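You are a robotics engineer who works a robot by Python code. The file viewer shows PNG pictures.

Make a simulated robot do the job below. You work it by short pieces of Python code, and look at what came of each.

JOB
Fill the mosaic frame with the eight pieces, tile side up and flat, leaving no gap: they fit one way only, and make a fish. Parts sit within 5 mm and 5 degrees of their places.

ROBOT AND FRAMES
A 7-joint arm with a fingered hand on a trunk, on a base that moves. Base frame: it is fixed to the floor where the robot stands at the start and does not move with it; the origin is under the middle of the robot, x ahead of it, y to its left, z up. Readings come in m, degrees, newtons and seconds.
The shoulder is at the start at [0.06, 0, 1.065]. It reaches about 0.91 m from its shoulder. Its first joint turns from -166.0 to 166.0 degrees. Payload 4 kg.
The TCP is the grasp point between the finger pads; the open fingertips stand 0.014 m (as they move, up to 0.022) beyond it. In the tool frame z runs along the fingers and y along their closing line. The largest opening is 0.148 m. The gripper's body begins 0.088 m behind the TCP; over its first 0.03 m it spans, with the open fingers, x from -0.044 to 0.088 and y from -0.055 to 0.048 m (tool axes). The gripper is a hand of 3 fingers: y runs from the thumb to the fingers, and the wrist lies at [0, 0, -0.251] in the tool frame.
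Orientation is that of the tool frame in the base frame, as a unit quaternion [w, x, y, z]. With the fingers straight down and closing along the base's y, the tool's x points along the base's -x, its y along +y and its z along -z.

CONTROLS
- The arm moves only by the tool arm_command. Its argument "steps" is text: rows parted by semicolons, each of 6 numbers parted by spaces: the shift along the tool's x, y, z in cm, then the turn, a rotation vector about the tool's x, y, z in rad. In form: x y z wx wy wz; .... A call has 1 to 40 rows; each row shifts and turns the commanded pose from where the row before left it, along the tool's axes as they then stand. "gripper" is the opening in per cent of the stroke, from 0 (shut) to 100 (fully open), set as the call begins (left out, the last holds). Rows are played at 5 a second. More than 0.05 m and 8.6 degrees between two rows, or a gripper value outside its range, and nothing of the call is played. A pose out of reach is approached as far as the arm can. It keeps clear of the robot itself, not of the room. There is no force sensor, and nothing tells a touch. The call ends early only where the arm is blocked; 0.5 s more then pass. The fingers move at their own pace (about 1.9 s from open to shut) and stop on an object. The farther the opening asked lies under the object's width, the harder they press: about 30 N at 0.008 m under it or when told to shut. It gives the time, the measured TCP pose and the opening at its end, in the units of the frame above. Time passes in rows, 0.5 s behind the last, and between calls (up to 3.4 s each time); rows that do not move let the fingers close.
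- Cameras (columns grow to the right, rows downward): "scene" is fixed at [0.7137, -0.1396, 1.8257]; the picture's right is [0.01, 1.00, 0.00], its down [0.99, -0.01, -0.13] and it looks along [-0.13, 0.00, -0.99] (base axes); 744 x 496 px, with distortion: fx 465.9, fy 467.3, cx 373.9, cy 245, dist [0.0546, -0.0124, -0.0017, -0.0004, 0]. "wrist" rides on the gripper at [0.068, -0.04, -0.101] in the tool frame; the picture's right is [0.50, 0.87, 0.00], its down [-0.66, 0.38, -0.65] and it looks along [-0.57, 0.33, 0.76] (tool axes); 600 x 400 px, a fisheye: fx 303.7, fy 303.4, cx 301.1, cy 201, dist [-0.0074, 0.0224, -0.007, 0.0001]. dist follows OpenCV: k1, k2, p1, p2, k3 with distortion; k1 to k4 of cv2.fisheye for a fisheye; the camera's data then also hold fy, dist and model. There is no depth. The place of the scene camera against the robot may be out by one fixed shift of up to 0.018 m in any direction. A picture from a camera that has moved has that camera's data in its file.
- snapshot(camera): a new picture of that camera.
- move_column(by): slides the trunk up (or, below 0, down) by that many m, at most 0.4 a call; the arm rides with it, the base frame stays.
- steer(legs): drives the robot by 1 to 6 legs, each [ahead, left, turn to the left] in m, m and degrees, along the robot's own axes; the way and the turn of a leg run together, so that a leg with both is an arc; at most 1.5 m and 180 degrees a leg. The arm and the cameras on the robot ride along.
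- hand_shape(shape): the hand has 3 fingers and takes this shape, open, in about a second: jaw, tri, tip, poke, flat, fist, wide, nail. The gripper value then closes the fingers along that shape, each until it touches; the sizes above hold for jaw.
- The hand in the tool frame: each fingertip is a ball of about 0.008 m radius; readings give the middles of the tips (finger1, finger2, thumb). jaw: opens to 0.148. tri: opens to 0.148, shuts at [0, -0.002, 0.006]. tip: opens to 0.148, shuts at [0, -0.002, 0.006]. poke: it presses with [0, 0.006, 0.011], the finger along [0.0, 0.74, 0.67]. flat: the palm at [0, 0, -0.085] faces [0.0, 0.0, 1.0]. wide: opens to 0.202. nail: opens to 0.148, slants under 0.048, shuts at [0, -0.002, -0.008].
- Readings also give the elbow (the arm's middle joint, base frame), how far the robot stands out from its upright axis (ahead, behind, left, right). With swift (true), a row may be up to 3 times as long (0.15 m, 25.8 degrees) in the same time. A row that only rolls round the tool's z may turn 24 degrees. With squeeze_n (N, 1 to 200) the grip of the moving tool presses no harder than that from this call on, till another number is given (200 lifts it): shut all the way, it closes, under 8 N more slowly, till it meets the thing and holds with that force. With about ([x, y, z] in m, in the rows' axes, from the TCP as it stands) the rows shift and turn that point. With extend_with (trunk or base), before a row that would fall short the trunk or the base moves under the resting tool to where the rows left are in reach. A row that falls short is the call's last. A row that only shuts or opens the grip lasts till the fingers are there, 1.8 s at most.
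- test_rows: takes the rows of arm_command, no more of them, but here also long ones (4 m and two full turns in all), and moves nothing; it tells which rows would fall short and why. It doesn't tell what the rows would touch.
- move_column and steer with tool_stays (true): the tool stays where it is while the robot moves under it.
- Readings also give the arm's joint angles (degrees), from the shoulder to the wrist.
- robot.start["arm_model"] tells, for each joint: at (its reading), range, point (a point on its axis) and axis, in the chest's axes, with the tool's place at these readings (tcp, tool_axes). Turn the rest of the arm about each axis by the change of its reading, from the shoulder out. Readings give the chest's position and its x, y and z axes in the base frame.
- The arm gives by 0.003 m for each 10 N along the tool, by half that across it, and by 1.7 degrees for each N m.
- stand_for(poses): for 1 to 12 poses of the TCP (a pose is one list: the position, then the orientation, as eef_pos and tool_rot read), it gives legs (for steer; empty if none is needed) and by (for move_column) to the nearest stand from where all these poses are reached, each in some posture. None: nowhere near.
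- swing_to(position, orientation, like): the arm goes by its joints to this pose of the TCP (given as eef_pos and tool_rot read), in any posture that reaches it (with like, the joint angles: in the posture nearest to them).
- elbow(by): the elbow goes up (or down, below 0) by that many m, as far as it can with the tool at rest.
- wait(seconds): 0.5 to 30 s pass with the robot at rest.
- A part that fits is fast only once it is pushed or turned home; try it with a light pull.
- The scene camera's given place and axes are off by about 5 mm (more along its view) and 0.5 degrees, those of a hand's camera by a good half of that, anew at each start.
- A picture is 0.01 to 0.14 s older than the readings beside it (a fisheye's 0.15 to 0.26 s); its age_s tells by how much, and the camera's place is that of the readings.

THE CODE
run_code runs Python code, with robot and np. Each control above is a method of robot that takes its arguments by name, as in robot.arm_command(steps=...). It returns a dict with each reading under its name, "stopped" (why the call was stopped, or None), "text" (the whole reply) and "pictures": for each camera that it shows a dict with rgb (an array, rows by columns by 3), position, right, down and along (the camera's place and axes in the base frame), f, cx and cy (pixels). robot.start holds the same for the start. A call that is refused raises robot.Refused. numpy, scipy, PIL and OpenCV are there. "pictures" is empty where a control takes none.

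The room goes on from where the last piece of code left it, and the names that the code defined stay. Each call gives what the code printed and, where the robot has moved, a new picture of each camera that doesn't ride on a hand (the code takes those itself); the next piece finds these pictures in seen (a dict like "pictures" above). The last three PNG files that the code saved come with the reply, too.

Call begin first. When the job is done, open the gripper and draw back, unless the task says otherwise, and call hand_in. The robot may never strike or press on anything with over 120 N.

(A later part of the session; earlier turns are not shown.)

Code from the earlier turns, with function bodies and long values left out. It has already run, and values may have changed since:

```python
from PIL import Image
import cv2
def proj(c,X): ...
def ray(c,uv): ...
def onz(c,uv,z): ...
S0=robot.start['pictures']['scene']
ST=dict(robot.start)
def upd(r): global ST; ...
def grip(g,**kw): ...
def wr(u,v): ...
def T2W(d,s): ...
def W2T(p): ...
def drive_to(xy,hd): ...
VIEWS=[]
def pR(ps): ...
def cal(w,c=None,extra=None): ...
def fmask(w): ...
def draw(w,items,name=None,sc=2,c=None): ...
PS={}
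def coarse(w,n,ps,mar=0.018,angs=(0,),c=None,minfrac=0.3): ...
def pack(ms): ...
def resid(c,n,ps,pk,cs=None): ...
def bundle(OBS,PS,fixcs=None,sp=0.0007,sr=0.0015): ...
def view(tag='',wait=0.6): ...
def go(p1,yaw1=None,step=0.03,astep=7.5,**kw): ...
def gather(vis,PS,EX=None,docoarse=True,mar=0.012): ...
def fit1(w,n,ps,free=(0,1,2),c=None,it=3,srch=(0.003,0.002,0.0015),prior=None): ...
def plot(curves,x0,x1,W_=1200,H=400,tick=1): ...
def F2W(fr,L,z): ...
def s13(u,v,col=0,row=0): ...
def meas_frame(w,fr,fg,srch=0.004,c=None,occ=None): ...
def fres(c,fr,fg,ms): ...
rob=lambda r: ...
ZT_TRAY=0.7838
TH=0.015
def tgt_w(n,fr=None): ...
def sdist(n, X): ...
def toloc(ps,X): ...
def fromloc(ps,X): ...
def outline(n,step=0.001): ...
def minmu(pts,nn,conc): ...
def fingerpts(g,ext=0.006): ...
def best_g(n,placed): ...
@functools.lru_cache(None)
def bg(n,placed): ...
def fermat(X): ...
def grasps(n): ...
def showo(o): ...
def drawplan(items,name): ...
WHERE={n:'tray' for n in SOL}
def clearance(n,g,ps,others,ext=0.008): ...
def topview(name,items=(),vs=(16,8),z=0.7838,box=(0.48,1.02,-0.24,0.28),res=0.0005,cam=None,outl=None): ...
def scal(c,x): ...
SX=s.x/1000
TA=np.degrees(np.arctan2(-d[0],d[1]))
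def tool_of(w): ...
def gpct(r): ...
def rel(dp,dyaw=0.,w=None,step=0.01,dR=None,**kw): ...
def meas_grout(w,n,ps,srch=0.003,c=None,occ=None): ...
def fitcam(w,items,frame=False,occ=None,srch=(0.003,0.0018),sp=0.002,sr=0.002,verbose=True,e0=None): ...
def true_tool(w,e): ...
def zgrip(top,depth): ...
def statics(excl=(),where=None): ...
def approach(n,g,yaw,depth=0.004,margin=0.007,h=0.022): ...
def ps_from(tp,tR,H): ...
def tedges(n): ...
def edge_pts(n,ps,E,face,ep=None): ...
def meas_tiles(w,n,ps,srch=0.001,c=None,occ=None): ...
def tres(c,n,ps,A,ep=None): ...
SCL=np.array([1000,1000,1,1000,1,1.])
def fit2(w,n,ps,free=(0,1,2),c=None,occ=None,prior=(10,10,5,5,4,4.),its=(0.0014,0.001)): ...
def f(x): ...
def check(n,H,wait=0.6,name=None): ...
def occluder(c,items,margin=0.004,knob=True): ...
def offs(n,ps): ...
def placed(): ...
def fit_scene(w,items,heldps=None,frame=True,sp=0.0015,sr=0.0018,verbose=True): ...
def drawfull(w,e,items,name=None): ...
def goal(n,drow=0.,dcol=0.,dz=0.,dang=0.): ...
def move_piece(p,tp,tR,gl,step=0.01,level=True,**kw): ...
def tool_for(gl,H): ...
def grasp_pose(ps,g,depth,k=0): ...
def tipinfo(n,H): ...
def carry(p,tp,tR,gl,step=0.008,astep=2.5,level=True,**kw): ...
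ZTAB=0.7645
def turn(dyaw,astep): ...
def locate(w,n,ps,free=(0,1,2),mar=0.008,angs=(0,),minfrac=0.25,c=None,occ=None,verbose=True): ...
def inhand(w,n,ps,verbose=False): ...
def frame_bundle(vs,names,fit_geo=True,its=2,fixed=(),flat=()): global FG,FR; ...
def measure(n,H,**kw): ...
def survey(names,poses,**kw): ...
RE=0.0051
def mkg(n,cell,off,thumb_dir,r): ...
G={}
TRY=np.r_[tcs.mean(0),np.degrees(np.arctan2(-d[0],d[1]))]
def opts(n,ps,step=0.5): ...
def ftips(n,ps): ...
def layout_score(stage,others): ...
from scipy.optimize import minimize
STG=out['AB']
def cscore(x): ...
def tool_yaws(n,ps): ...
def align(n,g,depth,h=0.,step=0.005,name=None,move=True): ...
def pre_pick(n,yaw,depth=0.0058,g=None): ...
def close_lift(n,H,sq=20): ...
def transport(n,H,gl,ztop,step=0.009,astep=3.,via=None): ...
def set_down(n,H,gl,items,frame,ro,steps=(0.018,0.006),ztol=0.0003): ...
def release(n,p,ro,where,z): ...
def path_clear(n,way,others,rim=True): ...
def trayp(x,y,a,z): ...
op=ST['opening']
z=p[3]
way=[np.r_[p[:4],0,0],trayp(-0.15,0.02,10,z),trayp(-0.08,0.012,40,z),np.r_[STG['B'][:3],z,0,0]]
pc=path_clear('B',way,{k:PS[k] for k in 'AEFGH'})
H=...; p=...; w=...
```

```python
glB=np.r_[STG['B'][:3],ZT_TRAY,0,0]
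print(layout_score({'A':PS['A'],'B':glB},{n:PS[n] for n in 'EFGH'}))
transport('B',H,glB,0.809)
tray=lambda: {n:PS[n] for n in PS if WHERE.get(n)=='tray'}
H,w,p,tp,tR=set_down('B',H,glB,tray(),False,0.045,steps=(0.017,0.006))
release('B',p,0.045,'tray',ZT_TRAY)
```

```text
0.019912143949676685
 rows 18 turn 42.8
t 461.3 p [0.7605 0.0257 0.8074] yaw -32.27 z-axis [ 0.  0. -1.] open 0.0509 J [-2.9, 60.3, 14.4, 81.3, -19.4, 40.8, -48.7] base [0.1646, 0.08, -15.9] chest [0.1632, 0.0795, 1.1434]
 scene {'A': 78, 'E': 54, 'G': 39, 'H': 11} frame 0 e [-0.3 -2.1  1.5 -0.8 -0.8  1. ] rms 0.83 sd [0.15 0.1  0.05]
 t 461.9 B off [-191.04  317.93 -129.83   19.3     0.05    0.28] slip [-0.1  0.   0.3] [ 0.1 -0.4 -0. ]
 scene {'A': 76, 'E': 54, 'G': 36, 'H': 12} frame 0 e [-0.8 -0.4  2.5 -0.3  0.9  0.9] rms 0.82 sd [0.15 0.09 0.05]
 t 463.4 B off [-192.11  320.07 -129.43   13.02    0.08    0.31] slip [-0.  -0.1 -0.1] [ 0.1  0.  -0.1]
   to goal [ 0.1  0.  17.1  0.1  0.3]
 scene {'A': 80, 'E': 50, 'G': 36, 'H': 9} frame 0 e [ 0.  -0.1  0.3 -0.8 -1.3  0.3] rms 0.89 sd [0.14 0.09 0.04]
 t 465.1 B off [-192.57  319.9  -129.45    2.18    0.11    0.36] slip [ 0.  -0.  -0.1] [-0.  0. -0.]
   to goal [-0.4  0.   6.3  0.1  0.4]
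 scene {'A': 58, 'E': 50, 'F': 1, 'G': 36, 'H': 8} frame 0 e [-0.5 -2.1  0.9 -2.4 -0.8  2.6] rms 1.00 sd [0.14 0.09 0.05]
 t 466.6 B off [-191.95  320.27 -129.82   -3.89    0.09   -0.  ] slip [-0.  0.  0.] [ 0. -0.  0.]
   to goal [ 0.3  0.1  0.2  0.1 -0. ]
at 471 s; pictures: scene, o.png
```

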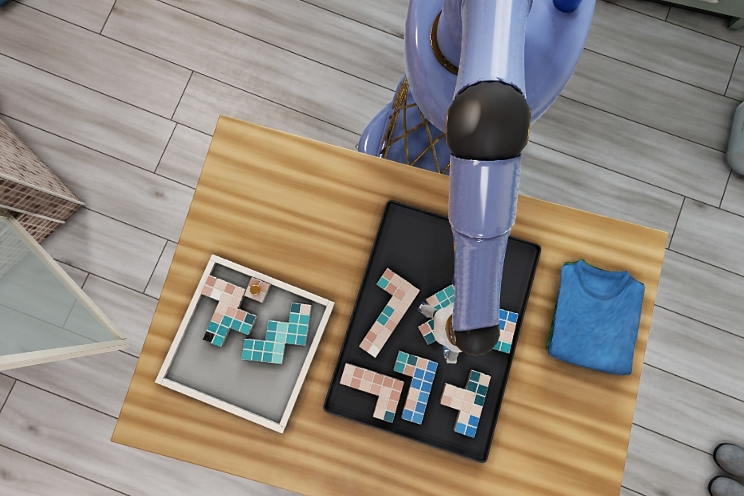

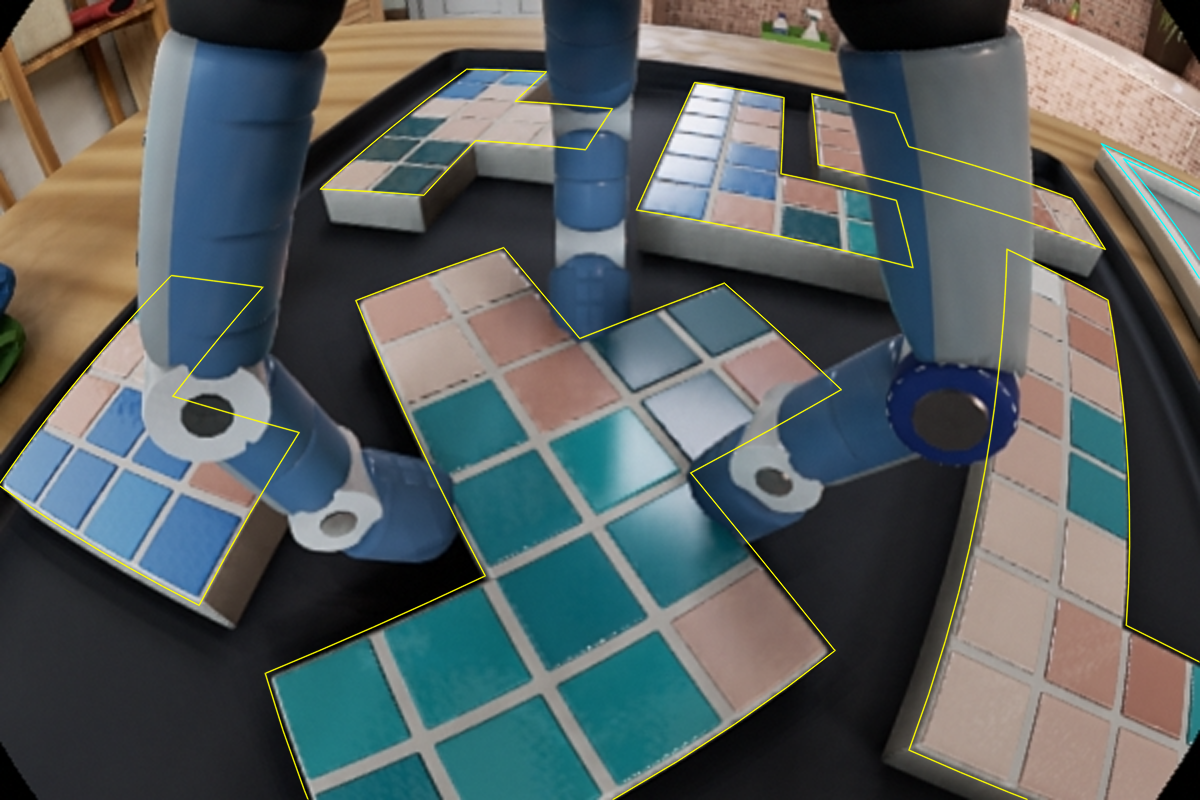

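```python
w=view(); e=fit_scene(w,{n:PS[n] for n in 'AEGH'},{'B':PS['B']},frame=False); PS['B']=locate(w,'B',PS['B'],c=cal(w,extra=e))
gE2=mkg('E',(1,0.82),(RE-0.034,0),0,0.043)
others={n:PS[n] for n in 'ABFGH'}
def escore(x):
    ps=trayp(x[0]/1000,x[1]/1000,x[2],ZT_TRAY); X=opts('E',ps); T=toloc(TRY,X)
    sc=[(0.172-np.abs(T[:,1])).min()+0.002,W2T(fromloc(ps,G['E']['c']))[0]-0.315]
    for m in others: sc.append(sdist(m,toloc(others[m],X))[0].min())
    for g,oth in ((G['E'],'H'),(gE2,'ABFGH')):
        Xf=fromloc(ps,g['c']+g['D']*g['ro']); sc.append((0.172-np.abs(toloc(TRY,Xf)[:,1])).min()-0.004)
        for m in oth: sc.append(sdist(m,toloc(others[m],Xf))[0].min()-0.005)
    sc.append(sdist('E',toloc(ps,ftips('B',PS['B'])))[0].min()-0.005)
    return min(sc),ps
res=[]
for a in range(0,360,30):
    r=minimize(lambda x:-escore(x)[0]*1000,[0,120,a],method='Nelder-Mead',options=dict(maxfev=200,initial_simplex=np.vstack([[0,120,a],[0,120,a]+np.eye(3)*10])))
    res.append((r.fun,r.x))
res.sort(key=lambda r:r[0]); print([(round(float(-a),1),b.round()) for a,b in res[:6]])
glE=escore(res[0][1])[1]; st={**others,'E':glE}
SC=scal(seen['scene'],SX)
topview('o.png',[(glE,G['E'],(255,0,0)),(glE,gE2,(0,255,0)),(PS['E'],gE2,(255,0,255)),(PS['B'],G['B'],(255,0,0))],outl=st,cam=scal(S0,SX))
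print([(gE2['yaw']+PS['E'][2]+120*k+180)%360-180 for k in range(3)])
```

```text
scene {'A': 69, 'E': 57, 'G': 60, 'H': 11} frame 0 e [-0.6 -2.1  1.8 -6.  -0.   1.3] rms 0.95 sd [0.18 0.11 0.06]
 locate B ncc 0.50 vis 0.90 n 100 score 68 [-0.58 -0.09 -0.22  0.    0.    0.  ] rms 0.93
E c [-21.6 -15.3] rr [40.5 40.5 34.1] open gap [7.2 7.1 8.6]
[(7.1, array([-12., 117., 329.])), (3.4, array([ -9., 120., 329.])), (0.7, array([ -4., 112.,  13.])), (0.7, array([ 10., 100.,  70.])), (0.7, array([  0., 120.,  90.])), (0.7, array([  0., 120., 160.]))]
[np.float64(74.24780183850703), np.float64(-165.75219816149297), np.float64(-45.75219816149297)]
at 471 s; pictures: scene, o.png
```

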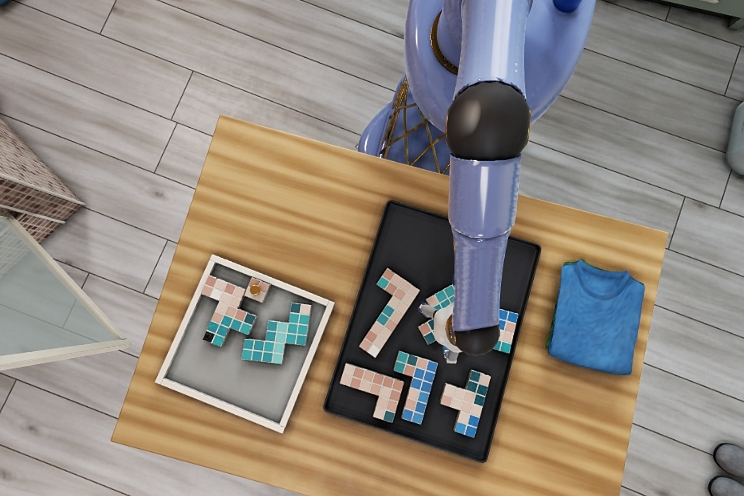

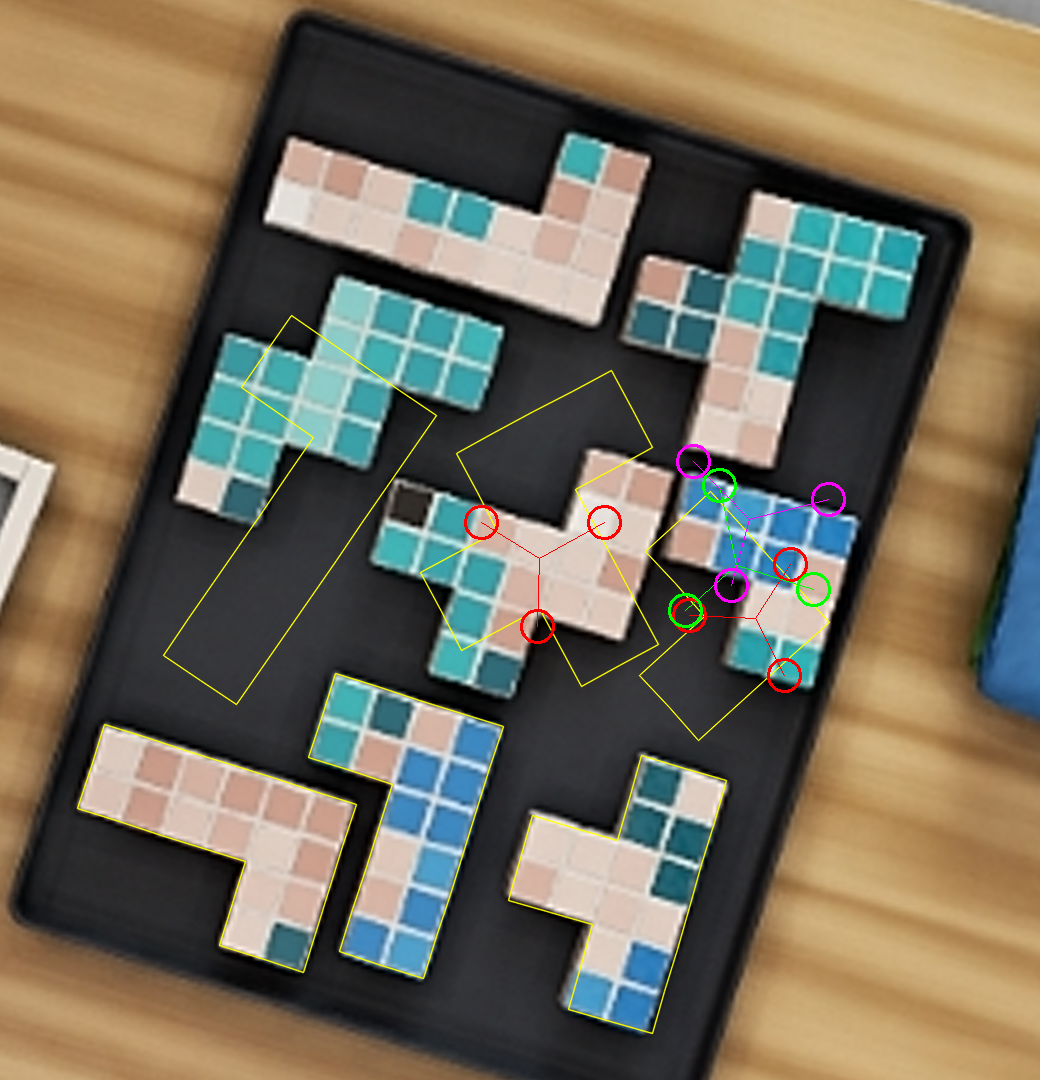

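```python
gE2=mkg('E',(1,0.78),(RE-0.0395,0),0,0.046)
G['A']=mkg('A',(1,2.3),(0.0395-RE,0),180,0.046)
G['F']=mkg('F',(1,1.6),(RE-0.0395,0),0,0.046)
G['G']=mkg('G',(1.35,1),(0,0.0395-RE),270,0.046)
print('shirts',W2T(onz(SC,[(548,352),(632,375),(560,366)],0.79)).round(3),W2T(onz(SC,[(548,352),(632,375)],0.765)).round(3))
go([0.76,0.03,0.87],-40); drive_to(T2W(-0.258,0.42),TA)
H=pre_pick('E',-45.75,g=gE2); print(H[0])
```

```text
E c [-27.1 -17. ] rr [29.5 29.5 39.6] open gap [15.2 14.1 10.4]
A c [21.2  0. ] rr [29.5 29.5 39.6] open gap [14.1 14.1 12.3]
F c [-23.4  -6.6] rr [29.5 29.5 39.6] open gap [14.1 14.1 12.3]
G c [ 4.4 23.4] rr [29.5 29.5 39.6] open gap [14.1 14.1 12.3]
shirts [[0.327 0.458]
 [0.326 0.637]
 [0.349 0.488]] [[0.327 0.468]
 [0.326 0.651]]
base [0.2467, 0.3677, -16.3] table coords [-0.259  0.42 ]
 locate E ncc 0.62 vis 0.94 n 61 score 43 [-0.23  1.05 -0.05  1.66  0.    0.  ] rms 0.85
  corr [-0.4  1.4 -5.7] [ 0.18 -0.08  0.13]
 locate E ncc 0.57 vis 0.95 n 60 score 44 [-0.1   0.93  0.1  -0.42  0.    0.  ] rms 0.82
  corr [ 0.2 -0.1 -0. ] [ 0.05 -0.06  0.16]
 locate E ncc 0.57 vis 0.95 n 58 score 43 [-0.12  0.91  0.1  -0.38  0.    0.  ] rms 0.79
  corr [  0.2  -0.1 -17. ] [ 0.05 -0.06  0.16]
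 locate E ncc 0.68 vis 0.91 n 58 score 42 [-0.41  0.1   0.12  0.32  0.    0.  ] rms 0.83
  corr [-0.2  0.2 -0.4] [ 0.13 -0.02  0.21]
[[0.0392, 0.0235, 0.0066], [-0.039, 0.0231, 0.0067], [-0.0005, -0.0454, 0.0059]]
[-0.01453611  0.02825972 -0.00075625]
at 483 s; pictures: scene, o.png
```

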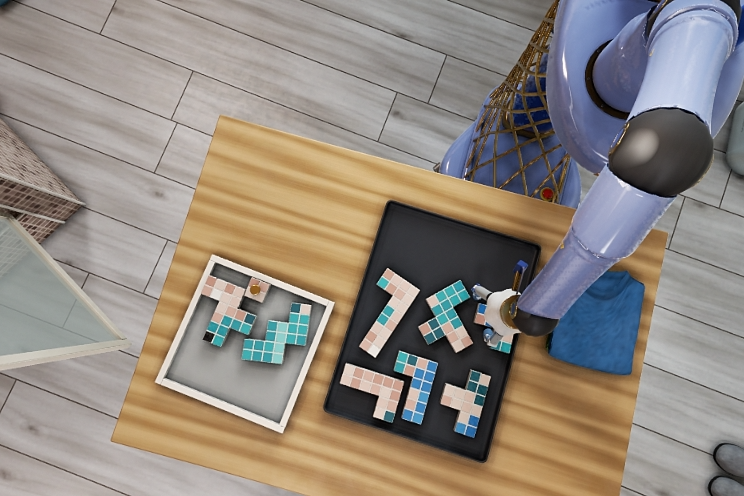

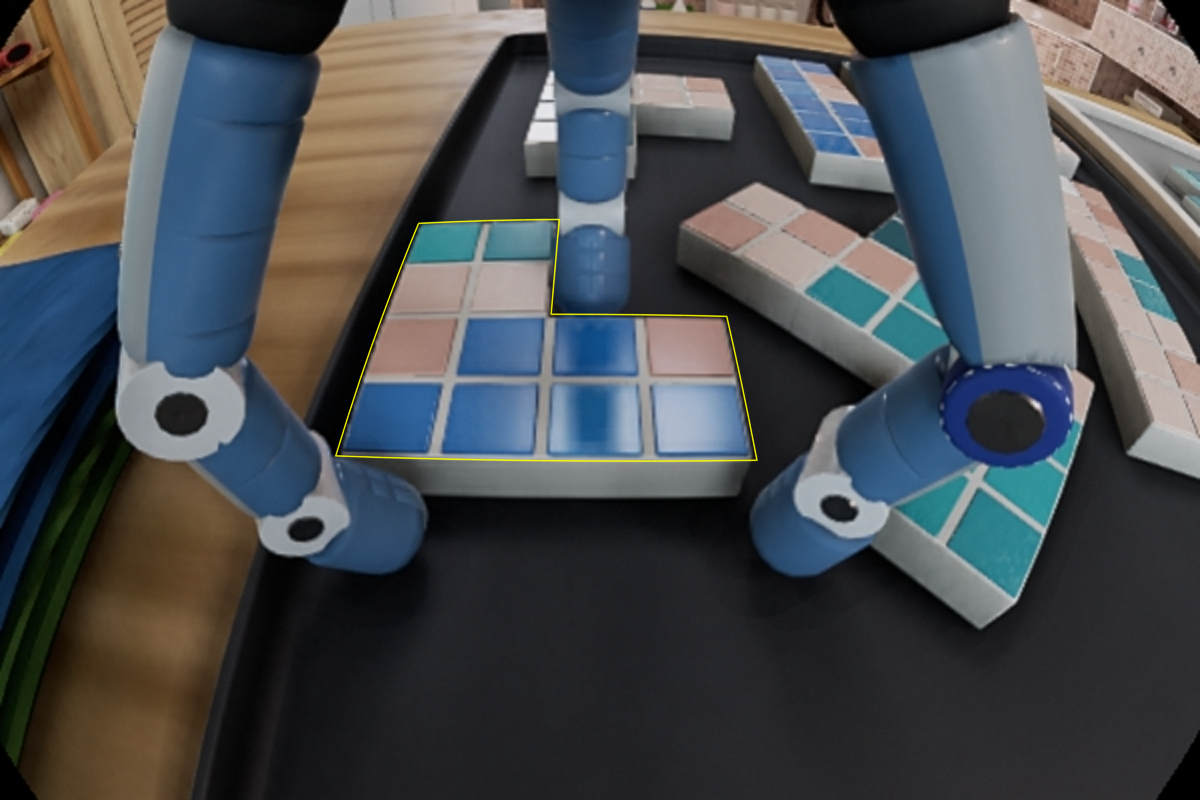

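```python
rel([0,0,-0.0004])
H,w,p=close_lift('E',H)
```

```text
locate E failed 0.4005958877708152 0.39256215564738295
Traceback (most recent call last):
  File "code62", line 3, in <module>
    H,w,p=close_lift('E',H)
          ~~~~~~~~~~^^^^^^^
  File "code50", line 20, in close_lift
    grip(0,squeeze_n=sq); H,w,p=check(n,H,wait=2); tipinfo(n,H)
                                ~~~~~^^^^^^^^^^^^
  File "code31", line 17, in check
    w=view(wait=wait); p=ps_from(*tool_of(w),H); p,H2=inhand(w,n,p)
                                                      ~~~~~~^^^^^^^
  File "code42", line 24, in inhand
    if p is None: raise RuntimeError('piece not found in hand')
                  ^^^^^^^^^^^^^^^^^^^^^^^^^^^^^^^^^^^^^^^^^^^^^
RuntimeError: piece not found in hand
at 487 s; pictures: scene
```

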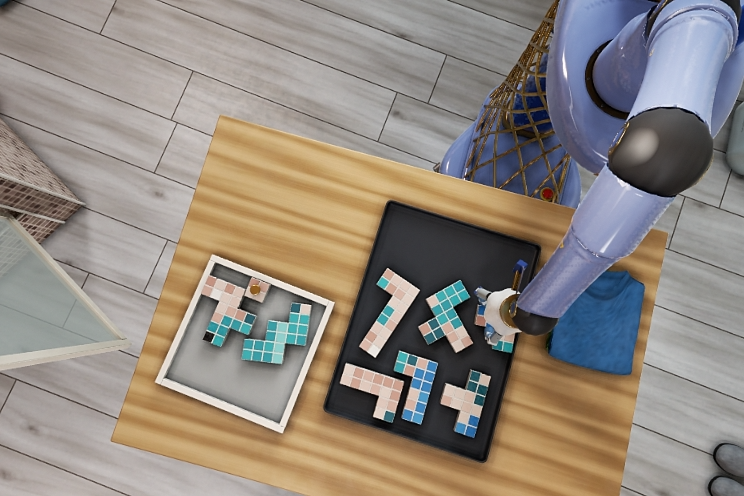

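```python
w=VIEWS[-1]; print(ST['opening'],ST['fingertips'])
im=draw(w,[('E',ps_from(*tool_of(w),H),(255,255,0))]); mk=np.rot90(cv2.resize(fmask(w).astype(np.uint8),None,fx=2,fy=2)>0,2); im[mk]=im[mk]*0.75; Image.fromarray(im).save('o.png')
```

```text
0.0453 [[0.0182, 0.0033, 0.0011], [-0.0341, 0.0218, 0.006], [-0.0004, -0.0221, 0.0033]]
at 487 s; pictures: o.png
```

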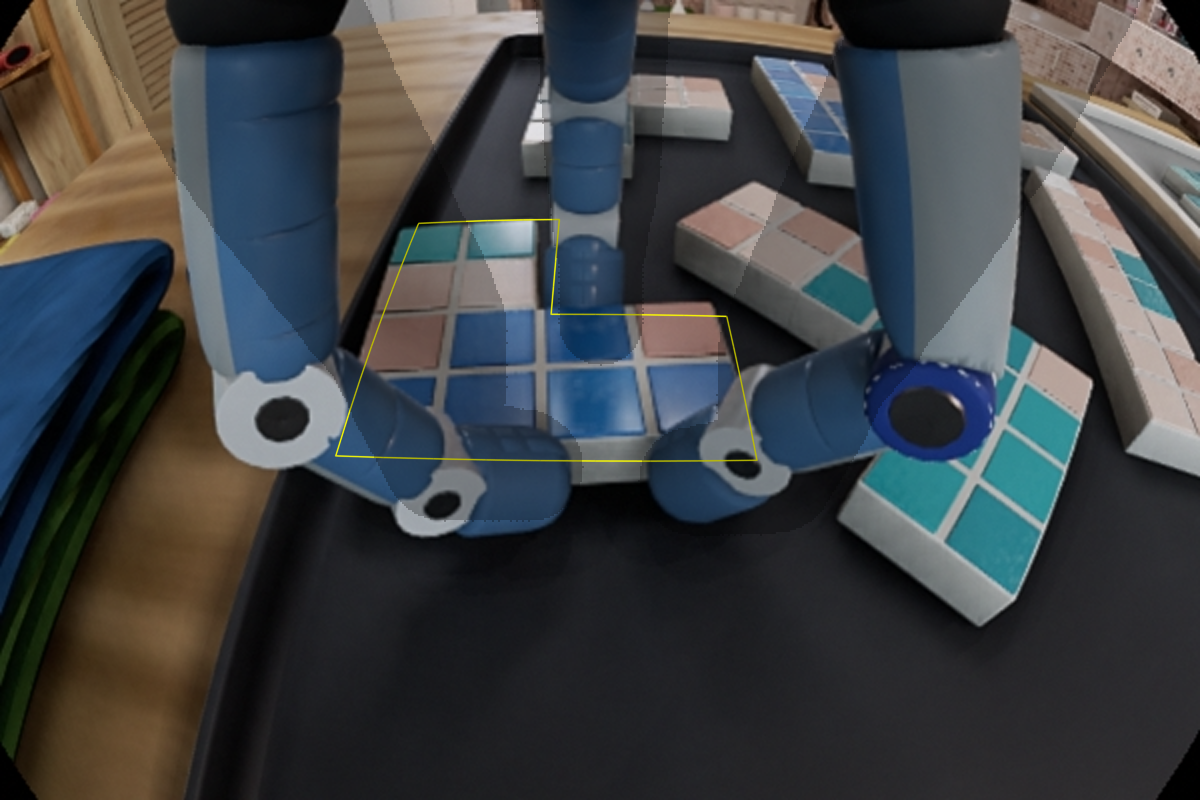

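```python
p=ps_from(*tool_of(w),H); p[4:]=0
best=None
for da in (2,4,6):
    s_,q,fr=coarse(w,'E',p+[0,0,da,0,0,0],mar=0.008,minfrac=0.2); print(da,s_,None if q is None else ((q-p)*SCL).round(1))
    q2=locate(w,'E',q,(0,1,2),mar=0.003)
    if q2 is not None and (best is None or w['nfit']>best[0]): best=(w['nfit'],q2)
p=best[1]; print(toloc(TRY,p[:2]),p[2]-TRY[2])
z=p[3]; a=p[2]-TRY[2]; t=toloc(TRY,p[:2])
way=[np.r_[p[:4],0,0],trayp(t[0]-0.02,t[1]-0.006,a,z),trayp(-0.125,t[1]-0.012,a,z),trayp(-0.15,0.095,a,z)]
print(path_clear('E',way,{k:PS[k] for k in 'ABFGH'}))
print(sdist('B',toloc(PS['B'],np.array([fromloc(q,gE2['c']+gE2['D']*0.04) for q in np.linspace(way[0],way[2],10)])))[0].min())
draw(w,[('E',p,(255,255,0))],'o.png')
```

```text
2 0.403271389995035 [4.1 4.1 2.  0.  0.  0. ]
 locate E failed 0.403271389995035 0.39256215564738295
4 0.47002933569485833 [2.8 3.5 4.  0.  0.  0. ]
 locate E failed 0.47002933569485833 0.3908403925619835
6 0.5130439688925853 [1.5 2.8 6.  0.  0.  0. ]
 locate E ncc 0.51 vis 0.39 n 18 score 8 [ 1.29 -1.1  -0.36  0.    0.    0.  ] rms 1.37
[-0.03978609  0.13303604] 6.9746996345592365
[np.float64(-0.0037), np.float64(0.0023), np.float64(0.0083)]
0.01969205880336441
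at 487 s; pictures: o.png
```

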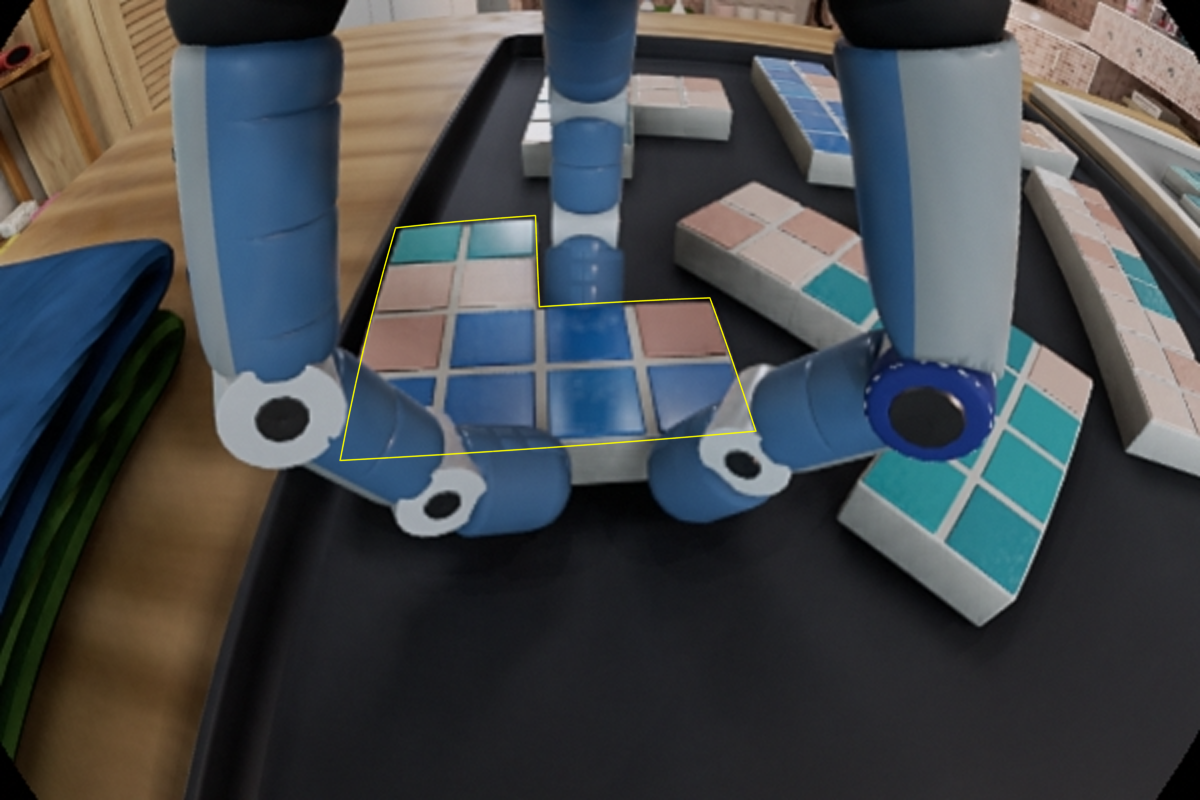

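```python
way[1]=trayp(t[0]-0.008,t[1]-0.007,a,z)
for a_,b_ in zip(way[:-1],way[1:]): rel(np.r_[(b_-a_)[:2],0],step=0.005)
grip(gpct(0.047)); rel([0,0,0.012],step=0.004); rel([0,0,0.03],step=0.01)
w=view(); PS['E']=locate(w,'E',np.r_[way[-1][:3],ZT_TRAY,0,0],(0,1,2),mar=0.012,angs=(-9,-6,-3,0,3,6)); print(toloc(TRY,PS['E'][:2]),PS['E'][2]-TRY[2],tool_yaws('E',PS['E']))
print(toloc(TRY,ftips('E',PS['E'])),sdist('B',toloc(PS['B'],ftips('E',PS['E'])))[0])
draw(w,[('E',PS['E'],(255,255,0)),('B',PS['B'],(255,255,0))],'o.png')
```

```text
locate E ncc 0.66 vis 0.97 n 78 score 49 [ 0.09 -4.35 -2.82  0.    0.    0.  ] rms 0.97
[-0.14863068  0.09087034] 4.150419625774733 [np.float64(32.0520328666866), np.float64(152.0520328666866), np.float64(-87.9479671333134)]
[[-0.19993037  0.08714476]
 [-0.15235031  0.14217046]
 [-0.1284853   0.07345086]] [0.10660693 0.11067666 0.04478837]
at 497 s; pictures: scene, o.png
```

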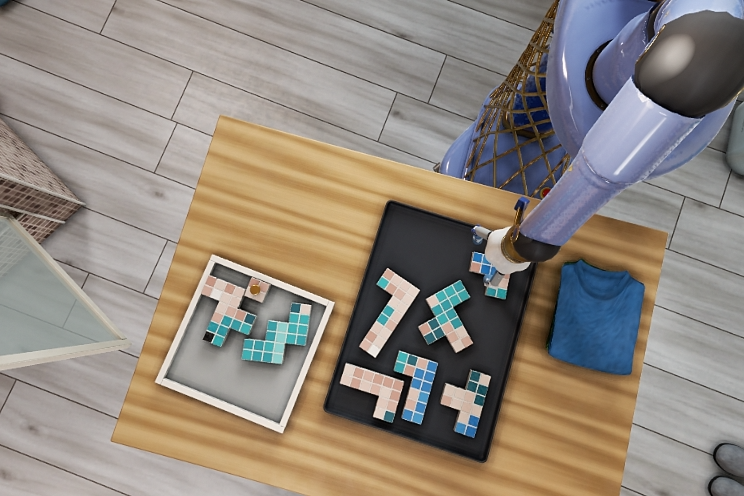

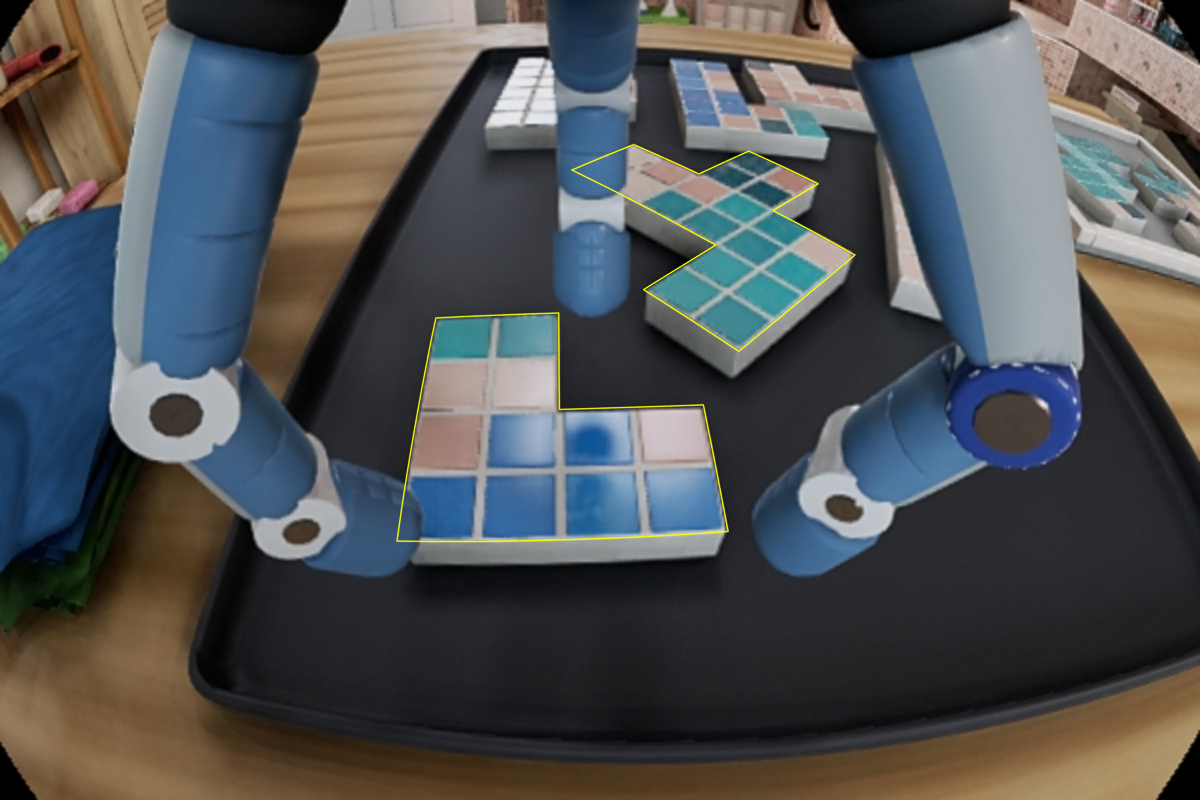

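```python
w=VIEWS[-1]; c=cal(w); tp,tR=tool_of(w); JT=[]
for r_,k,d_ in [(0.082,(152,412),(196,561)),(0.046,(181,413),(306,529)),(0.031,(238,412),(375,512)),(0.022,(262,404),(407,487))]:
    row=[r_]
    for uv in (k,d_):
        o=tR.inv().apply(c['position']-tp); dv=tR.inv().apply(ray(c,wr(*uv))[0]); nl=np.array([.5,-.866,0]); X=o+dv*(0.009-o@nl)/(dv@nl); row+=[X[:2]@[.866,.5],X[2]]
    JT.append(row)
JT=np.array(JT)[::-1]; print(JT.round(4))
def fmask(w):
    if w['model']!='fisheye': return np.zeros(w['rgb'].shape[:2],bool)
    if 'mask2' in w: return w['mask2']
    m=np.zeros((400,600),np.uint8); tp,tR=tool_of(w); c=cal(w)
    for i,t in enumerate(w['tips']):
        d=np.array([[.866,.5],[-.866,.5],[0,-1]][i]); r=t[:2]@d; lat=t[:2]-d*r
        j=[np.interp(r,JT[:,0],JT[:,k]) for k in range(1,5)]
        pts=[(r,t[2]-0.0015,0.0095,1),(j[2],j[3],0.0108,.9),(j[0],j[1],0.0125,.6),(0.03,-0.095,0.0135,0)]
        for a,b in zip(pts[:-1],pts[1:]):
            for s in np.linspace(0,1,16):
                q=np.array(a)*(1-s)+np.array(b)*s
                X=tp+tR.apply(np.r_[d*q[0]+lat*q[3],q[1]])
                uv=proj(c,X)[0]; rad=305*q[2]/np.linalg.norm(X-c['position'])*1.06
                cv2.circle(m,(int(round(uv[0])),int(round(uv[1]))),int(round(rad)),1,-1)
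    w['mask2']=m>0; return w['mask2']
ims=[]
for v in (-1,-2,40,20):
    w=VIEWS[v]; im=w['rgb'].copy(); cs_,_=cv2.findContours(fmask(w).astype(np.uint8),cv2.RETR_LIST,cv2.CHAIN_APPROX_NONE); cv2.drawContours(im,cs_,-1,(255,0,0),1); ims.append(np.rot90(im,2))
Image.fromarray(np.vstack([np.hstack(ims[:2]),np.hstack(ims[2:])])).save('m.png')
```

```text
[[ 0.022   0.0531 -0.0465  0.0395 -0.0175]
 [ 0.031   0.0565 -0.0469  0.0463 -0.0145]
 [ 0.046   0.0632 -0.0506  0.0581 -0.0178]
 [ 0.082   0.0664 -0.0527  0.0776 -0.0216]]
at 497 s; pictures: m.png
```

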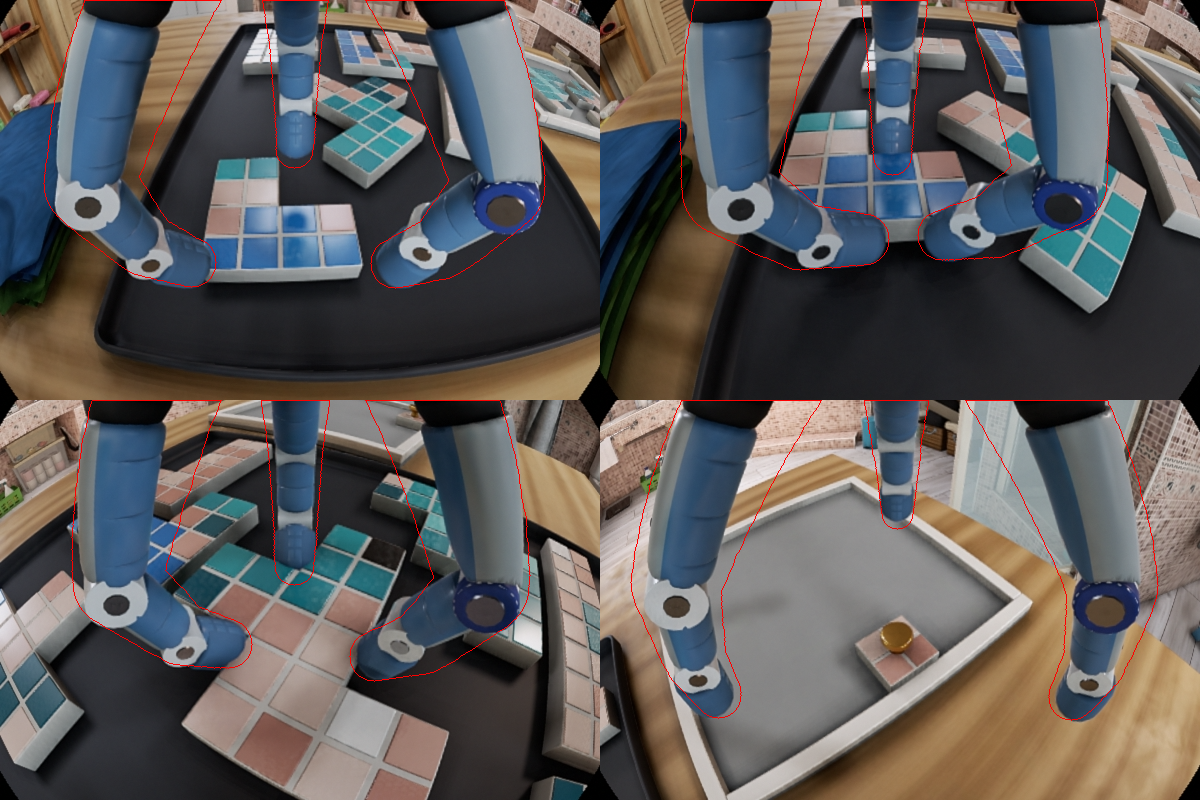

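```python
def fmask(w):
    if w['model']!='fisheye': return np.zeros(w['rgb'].shape[:2],bool)
    if 'mask3' in w: return w['mask3']
    m=np.zeros((400,600),np.uint8); tp,tR=tool_of(w); c=cal(w)
    for i,t in enumerate(w['tips']):
        d=np.array([[.866,.5],[-.866,.5],[0,-1]][i]); r=t[:2]@d; lat=t[:2]-d*r
        j=[np.interp(r,JT[:,0],JT[:,k]) for k in range(1,5)]
        pts=[(r+0.0005,t[2]-0.003,0.0095,1),(j[2]+0.001,j[3],0.0098,.9),(j[0]+0.003,j[1],0.0105,.6),(0.0385,-0.095,0.0095,0)]
        for a,b in zip(pts[:-1],pts[1:]):
            for s in np.linspace(0,1,16):
                q=np.array(a)*(1-s)+np.array(b)*s
                X=tp+tR.apply(np.r_[d*q[0]+lat*q[3],q[1]])
                uv=proj(c,X)[0]; rad=305*q[2]/np.linalg.norm(X-c['position'])*1.06
                cv2.circle(m,(int(round(uv[0])),int(round(uv[1]))),int(round(rad)),1,-1)
    w['mask3']=m>0; return w['mask3']
ims=[]
for v in (-1,-2,40,20):
    w=VIEWS[v]; im=w['rgb'].copy(); cs_,_=cv2.findContours(fmask(w).astype(np.uint8),cv2.RETR_LIST,cv2.CHAIN_APPROX_NONE); cv2.drawContours(im,cs_,-1,(255,0,0),1); ims.append(np.rot90(im,2))
Image.fromarray(np.vstack([np.hstack(ims[:2]),np.hstack(ims[2:])])).save('m.png')
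H=pre_pick('E',-88); print(H[0])
assert abs(H[0][2]+0.0011)<0.0009
H,w,p=close_lift('E',H)
```

```text
locate E ncc 0.77 vis 0.99 n 84 score 65 [-0.19 -0.86 -0.04 -0.03  0.    0.  ] rms 0.84
  corr [-0.4  1.7 -7.1] [-0.42 -0.18  0.21]
 locate E ncc 0.79 vis 1.00 n 83 score 65 [-0.09  0.16  0.04  0.13  0.    0.  ] rms 0.76
  corr [ 0.2 -0.3 -0.3] [ 0.11 -0.22 -0.27]
 locate E ncc 0.79 vis 1.00 n 84 score 65 [-0.06  0.15  0.04  0.13  0.    0.  ] rms 0.82
  corr [  0.2  -0.3 -17.3] [ 0.1  -0.22 -0.27]
 locate E ncc 0.86 vis 0.99 n 75 score 62 [-1.03 -0.56 -0.18  0.66  0.    0.  ] rms 0.61
  corr [ 0.6 -0.3  0.8] [ 0.13  0.28 -0.43]
[[0.0355, 0.021, 0.0059], [-0.0359, 0.0219, 0.006], [0.0006, -0.0419, 0.0058]]
[-0.01366841  0.00816248 -0.00185665]
 t 509.0 in hand [-14.1   8.2  -2.8] slip [-0.47  0.05 -0.93] [ 0.47  0.57 -0.24] tilt [0.55 0.34] z 0.7836 open 0.0483
  tips: cells [[0.72, 2.11], [1.12, 0.89], [-0.1, 1.23]] under top [9.4 8.2 8.5] from face [5.6 5.4 5.3] r [31.  33.8 30.8]
 t 510.8 in hand [-14.3   8.3  -2.7] slip [-0.14  0.11  0.07] [ 0.03  0.19 -0.28] tilt [0.72 0.6 ] z 0.7891 open 0.0483
 t 514.8 in hand [-14.2   8.6  -2.7] slip [0.1  0.3  0.03] [-0.05  0.09  0.34] tilt [0.69 0.7 ] z 0.7890 open 0.0485
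 t 518.8 in hand [-14.2   8.6  -3. ] slip [-0.01 -0.03 -0.26] [ 0.01  0.22 -0.45] tilt [0.76 0.91] z 0.7893 open 0.0485
 t 522.8 in hand [-13.9   8.7  -2.8] slip [0.25 0.14 0.13] [-0.41 -0.21  0.54] tilt [0.3 0.8] z 0.7892 open 0.0484
 t 526.8 in hand [-13.9   8.3  -3. ] slip [ 0.06 -0.39 -0.21] [-0.18 -0.59 -0.11] tilt [-0.01  0.27] z 0.7894 open 0.0486
 t 530.8 in hand [-13.9   8.4  -3. ] slip [-0.    0.01  0.01] [ 0.01 -0.    0.01] tilt [0.   0.27] z 0.7894 open 0.0486
  tips: cells [[0.76, 2.1], [1.12, 0.92], [-0.12, 1.22]] under top [9.  8.  8.3] from face [5.2 4.3 5.8] r [31.2 33.  31.3]
at 531 s; pictures: scene, m.png, o.png
```

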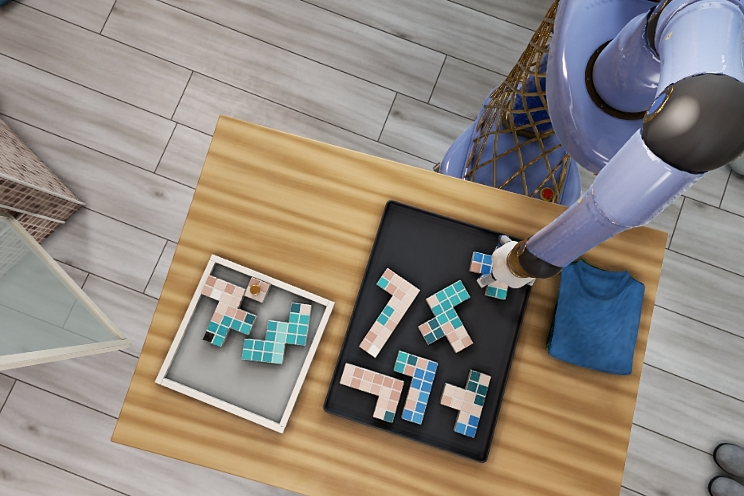

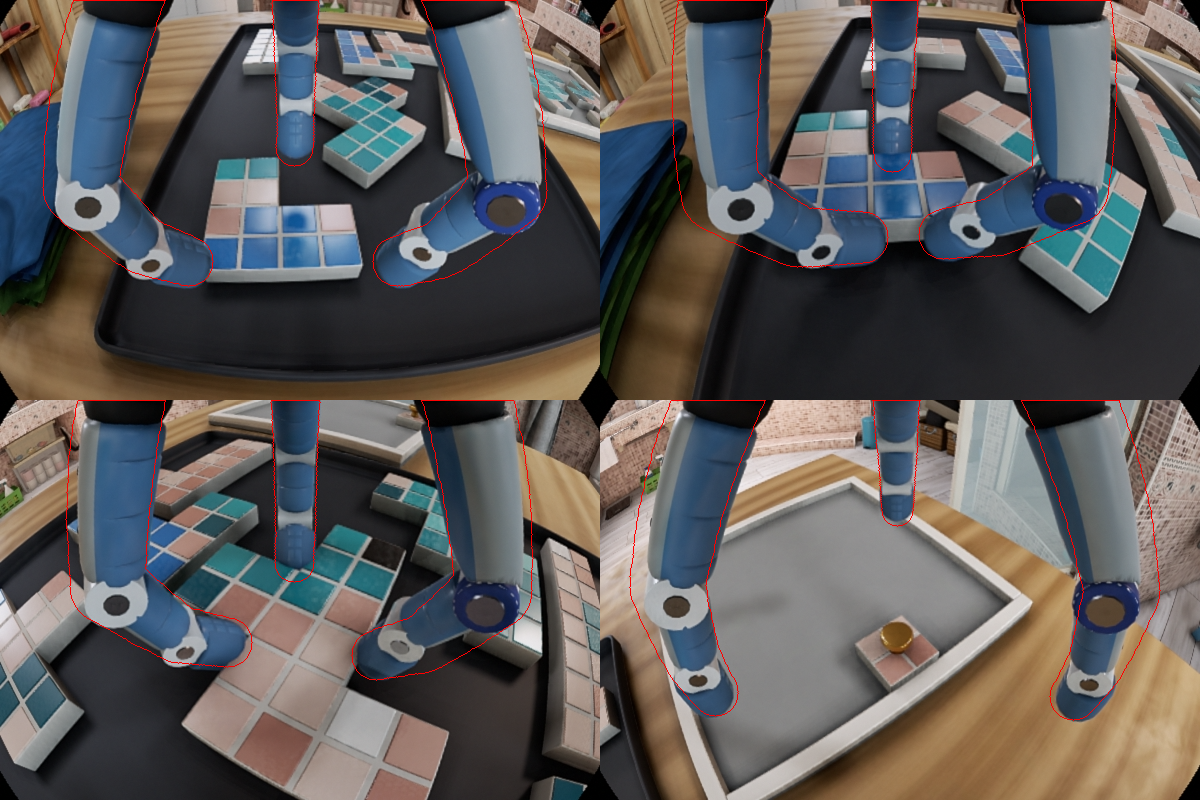

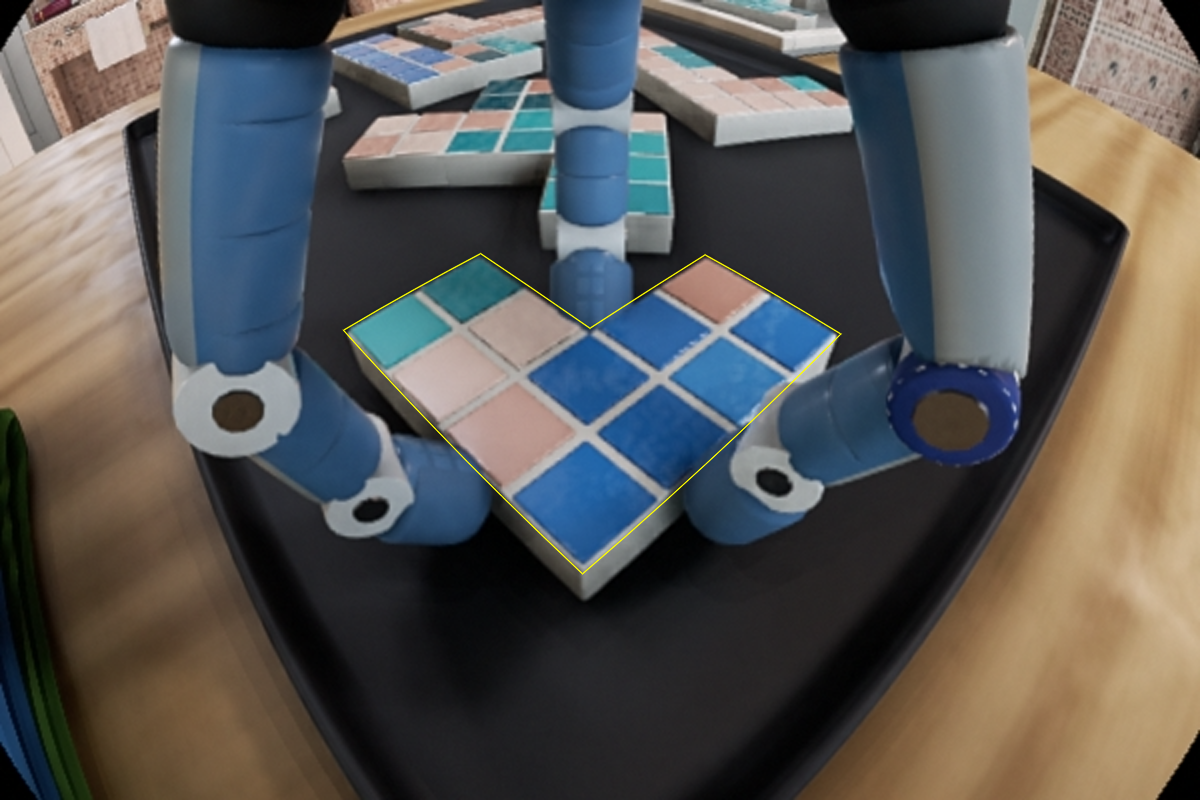

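```python
transport('E',H,np.r_[T2W(0.41,0.33),p[2],0,0,0],0.812)
glE=np.r_[T2W(0.43,0.485),p[2],ZTAB+TH,0,0]
transport('E',H,glE,0.812); H,w,p=check('E',H,name='a.png')
for dz in (0.012,0.003,0.0003):
    g2=glE.copy(); g2[3]+=dz; carry(p,*tool_of(w),g2,step=0.004,level=False); H,w,p=check('E',H)
release('E',p,0.042,'table',ZTAB+TH)
w=view(); PS['E']=locate(w,'E',PS['E'],(0,1,2,3)); draw(w,[('E',PS['E'],(255,255,0))],'o.png'); print(PS['E'],W2T(PS['E']))
```

```text
rows 25 turn -0.0
t 537.6 p [0.8587 0.1174 0.8093] yaw -88.22 z-axis [ 0.001 -0.001 -1.   ] open 0.0486 J [8.1, 68.1, 3.0, 60.9, -3.6, 50.8, -22.6] base [0.2466, 0.3673, -16.3] chest [0.2461, 0.3661, 1.1446]
 rows 18 turn -0.0
t 541.9 p [0.918  0.2588 0.8103] yaw -88.14 z-axis [-0.004  0.004 -1.   ] open 0.0486 J [-6.6, 72.8, 2.8, 50.7, -2.8, 56.9, -8.9] base [0.2466, 0.3673, -16.3] chest [0.246, 0.3661, 1.1446]
 t 542.5 in hand [-13.9   8.5  -3.1] slip [-0.05  0.12 -0.07] [0.06 0.11 0.3 ] tilt [0.58 0.98] z 0.8134 open 0.0486
 t 544.5 in hand [-14.    8.5  -3. ] slip [-0.06  0.03  0.08] [-0.   -0.03  0.04] tilt [0.59 0.9 ] z 0.7909 open 0.0486
 t 546.2 in hand [-14.1   8.6  -3. ] slip [-0.09  0.09 -0.01] [ 0.06  0.07 -0.24] tilt [0.58 1.  ] z 0.7824 open 0.0486
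 t 547.2 in hand [-14.2   8.3  -3. ] slip [-0.08 -0.25 -0.  ] [ 0.06 -0.45 -0.22] tilt [0.58 0.52] z 0.7789 open 0.0478
 locate E ncc 0.74 vis 0.97 n 74 score 58 [-0.05 -1.09  0.27 -1.27  0.    0.  ] rms 0.67
[  0.92861551   0.24425496 -14.11582346   0.7782316    0.           0.        ] [0.43116822 0.48399967]
at 552 s; pictures: scene, a.png, o.png
```

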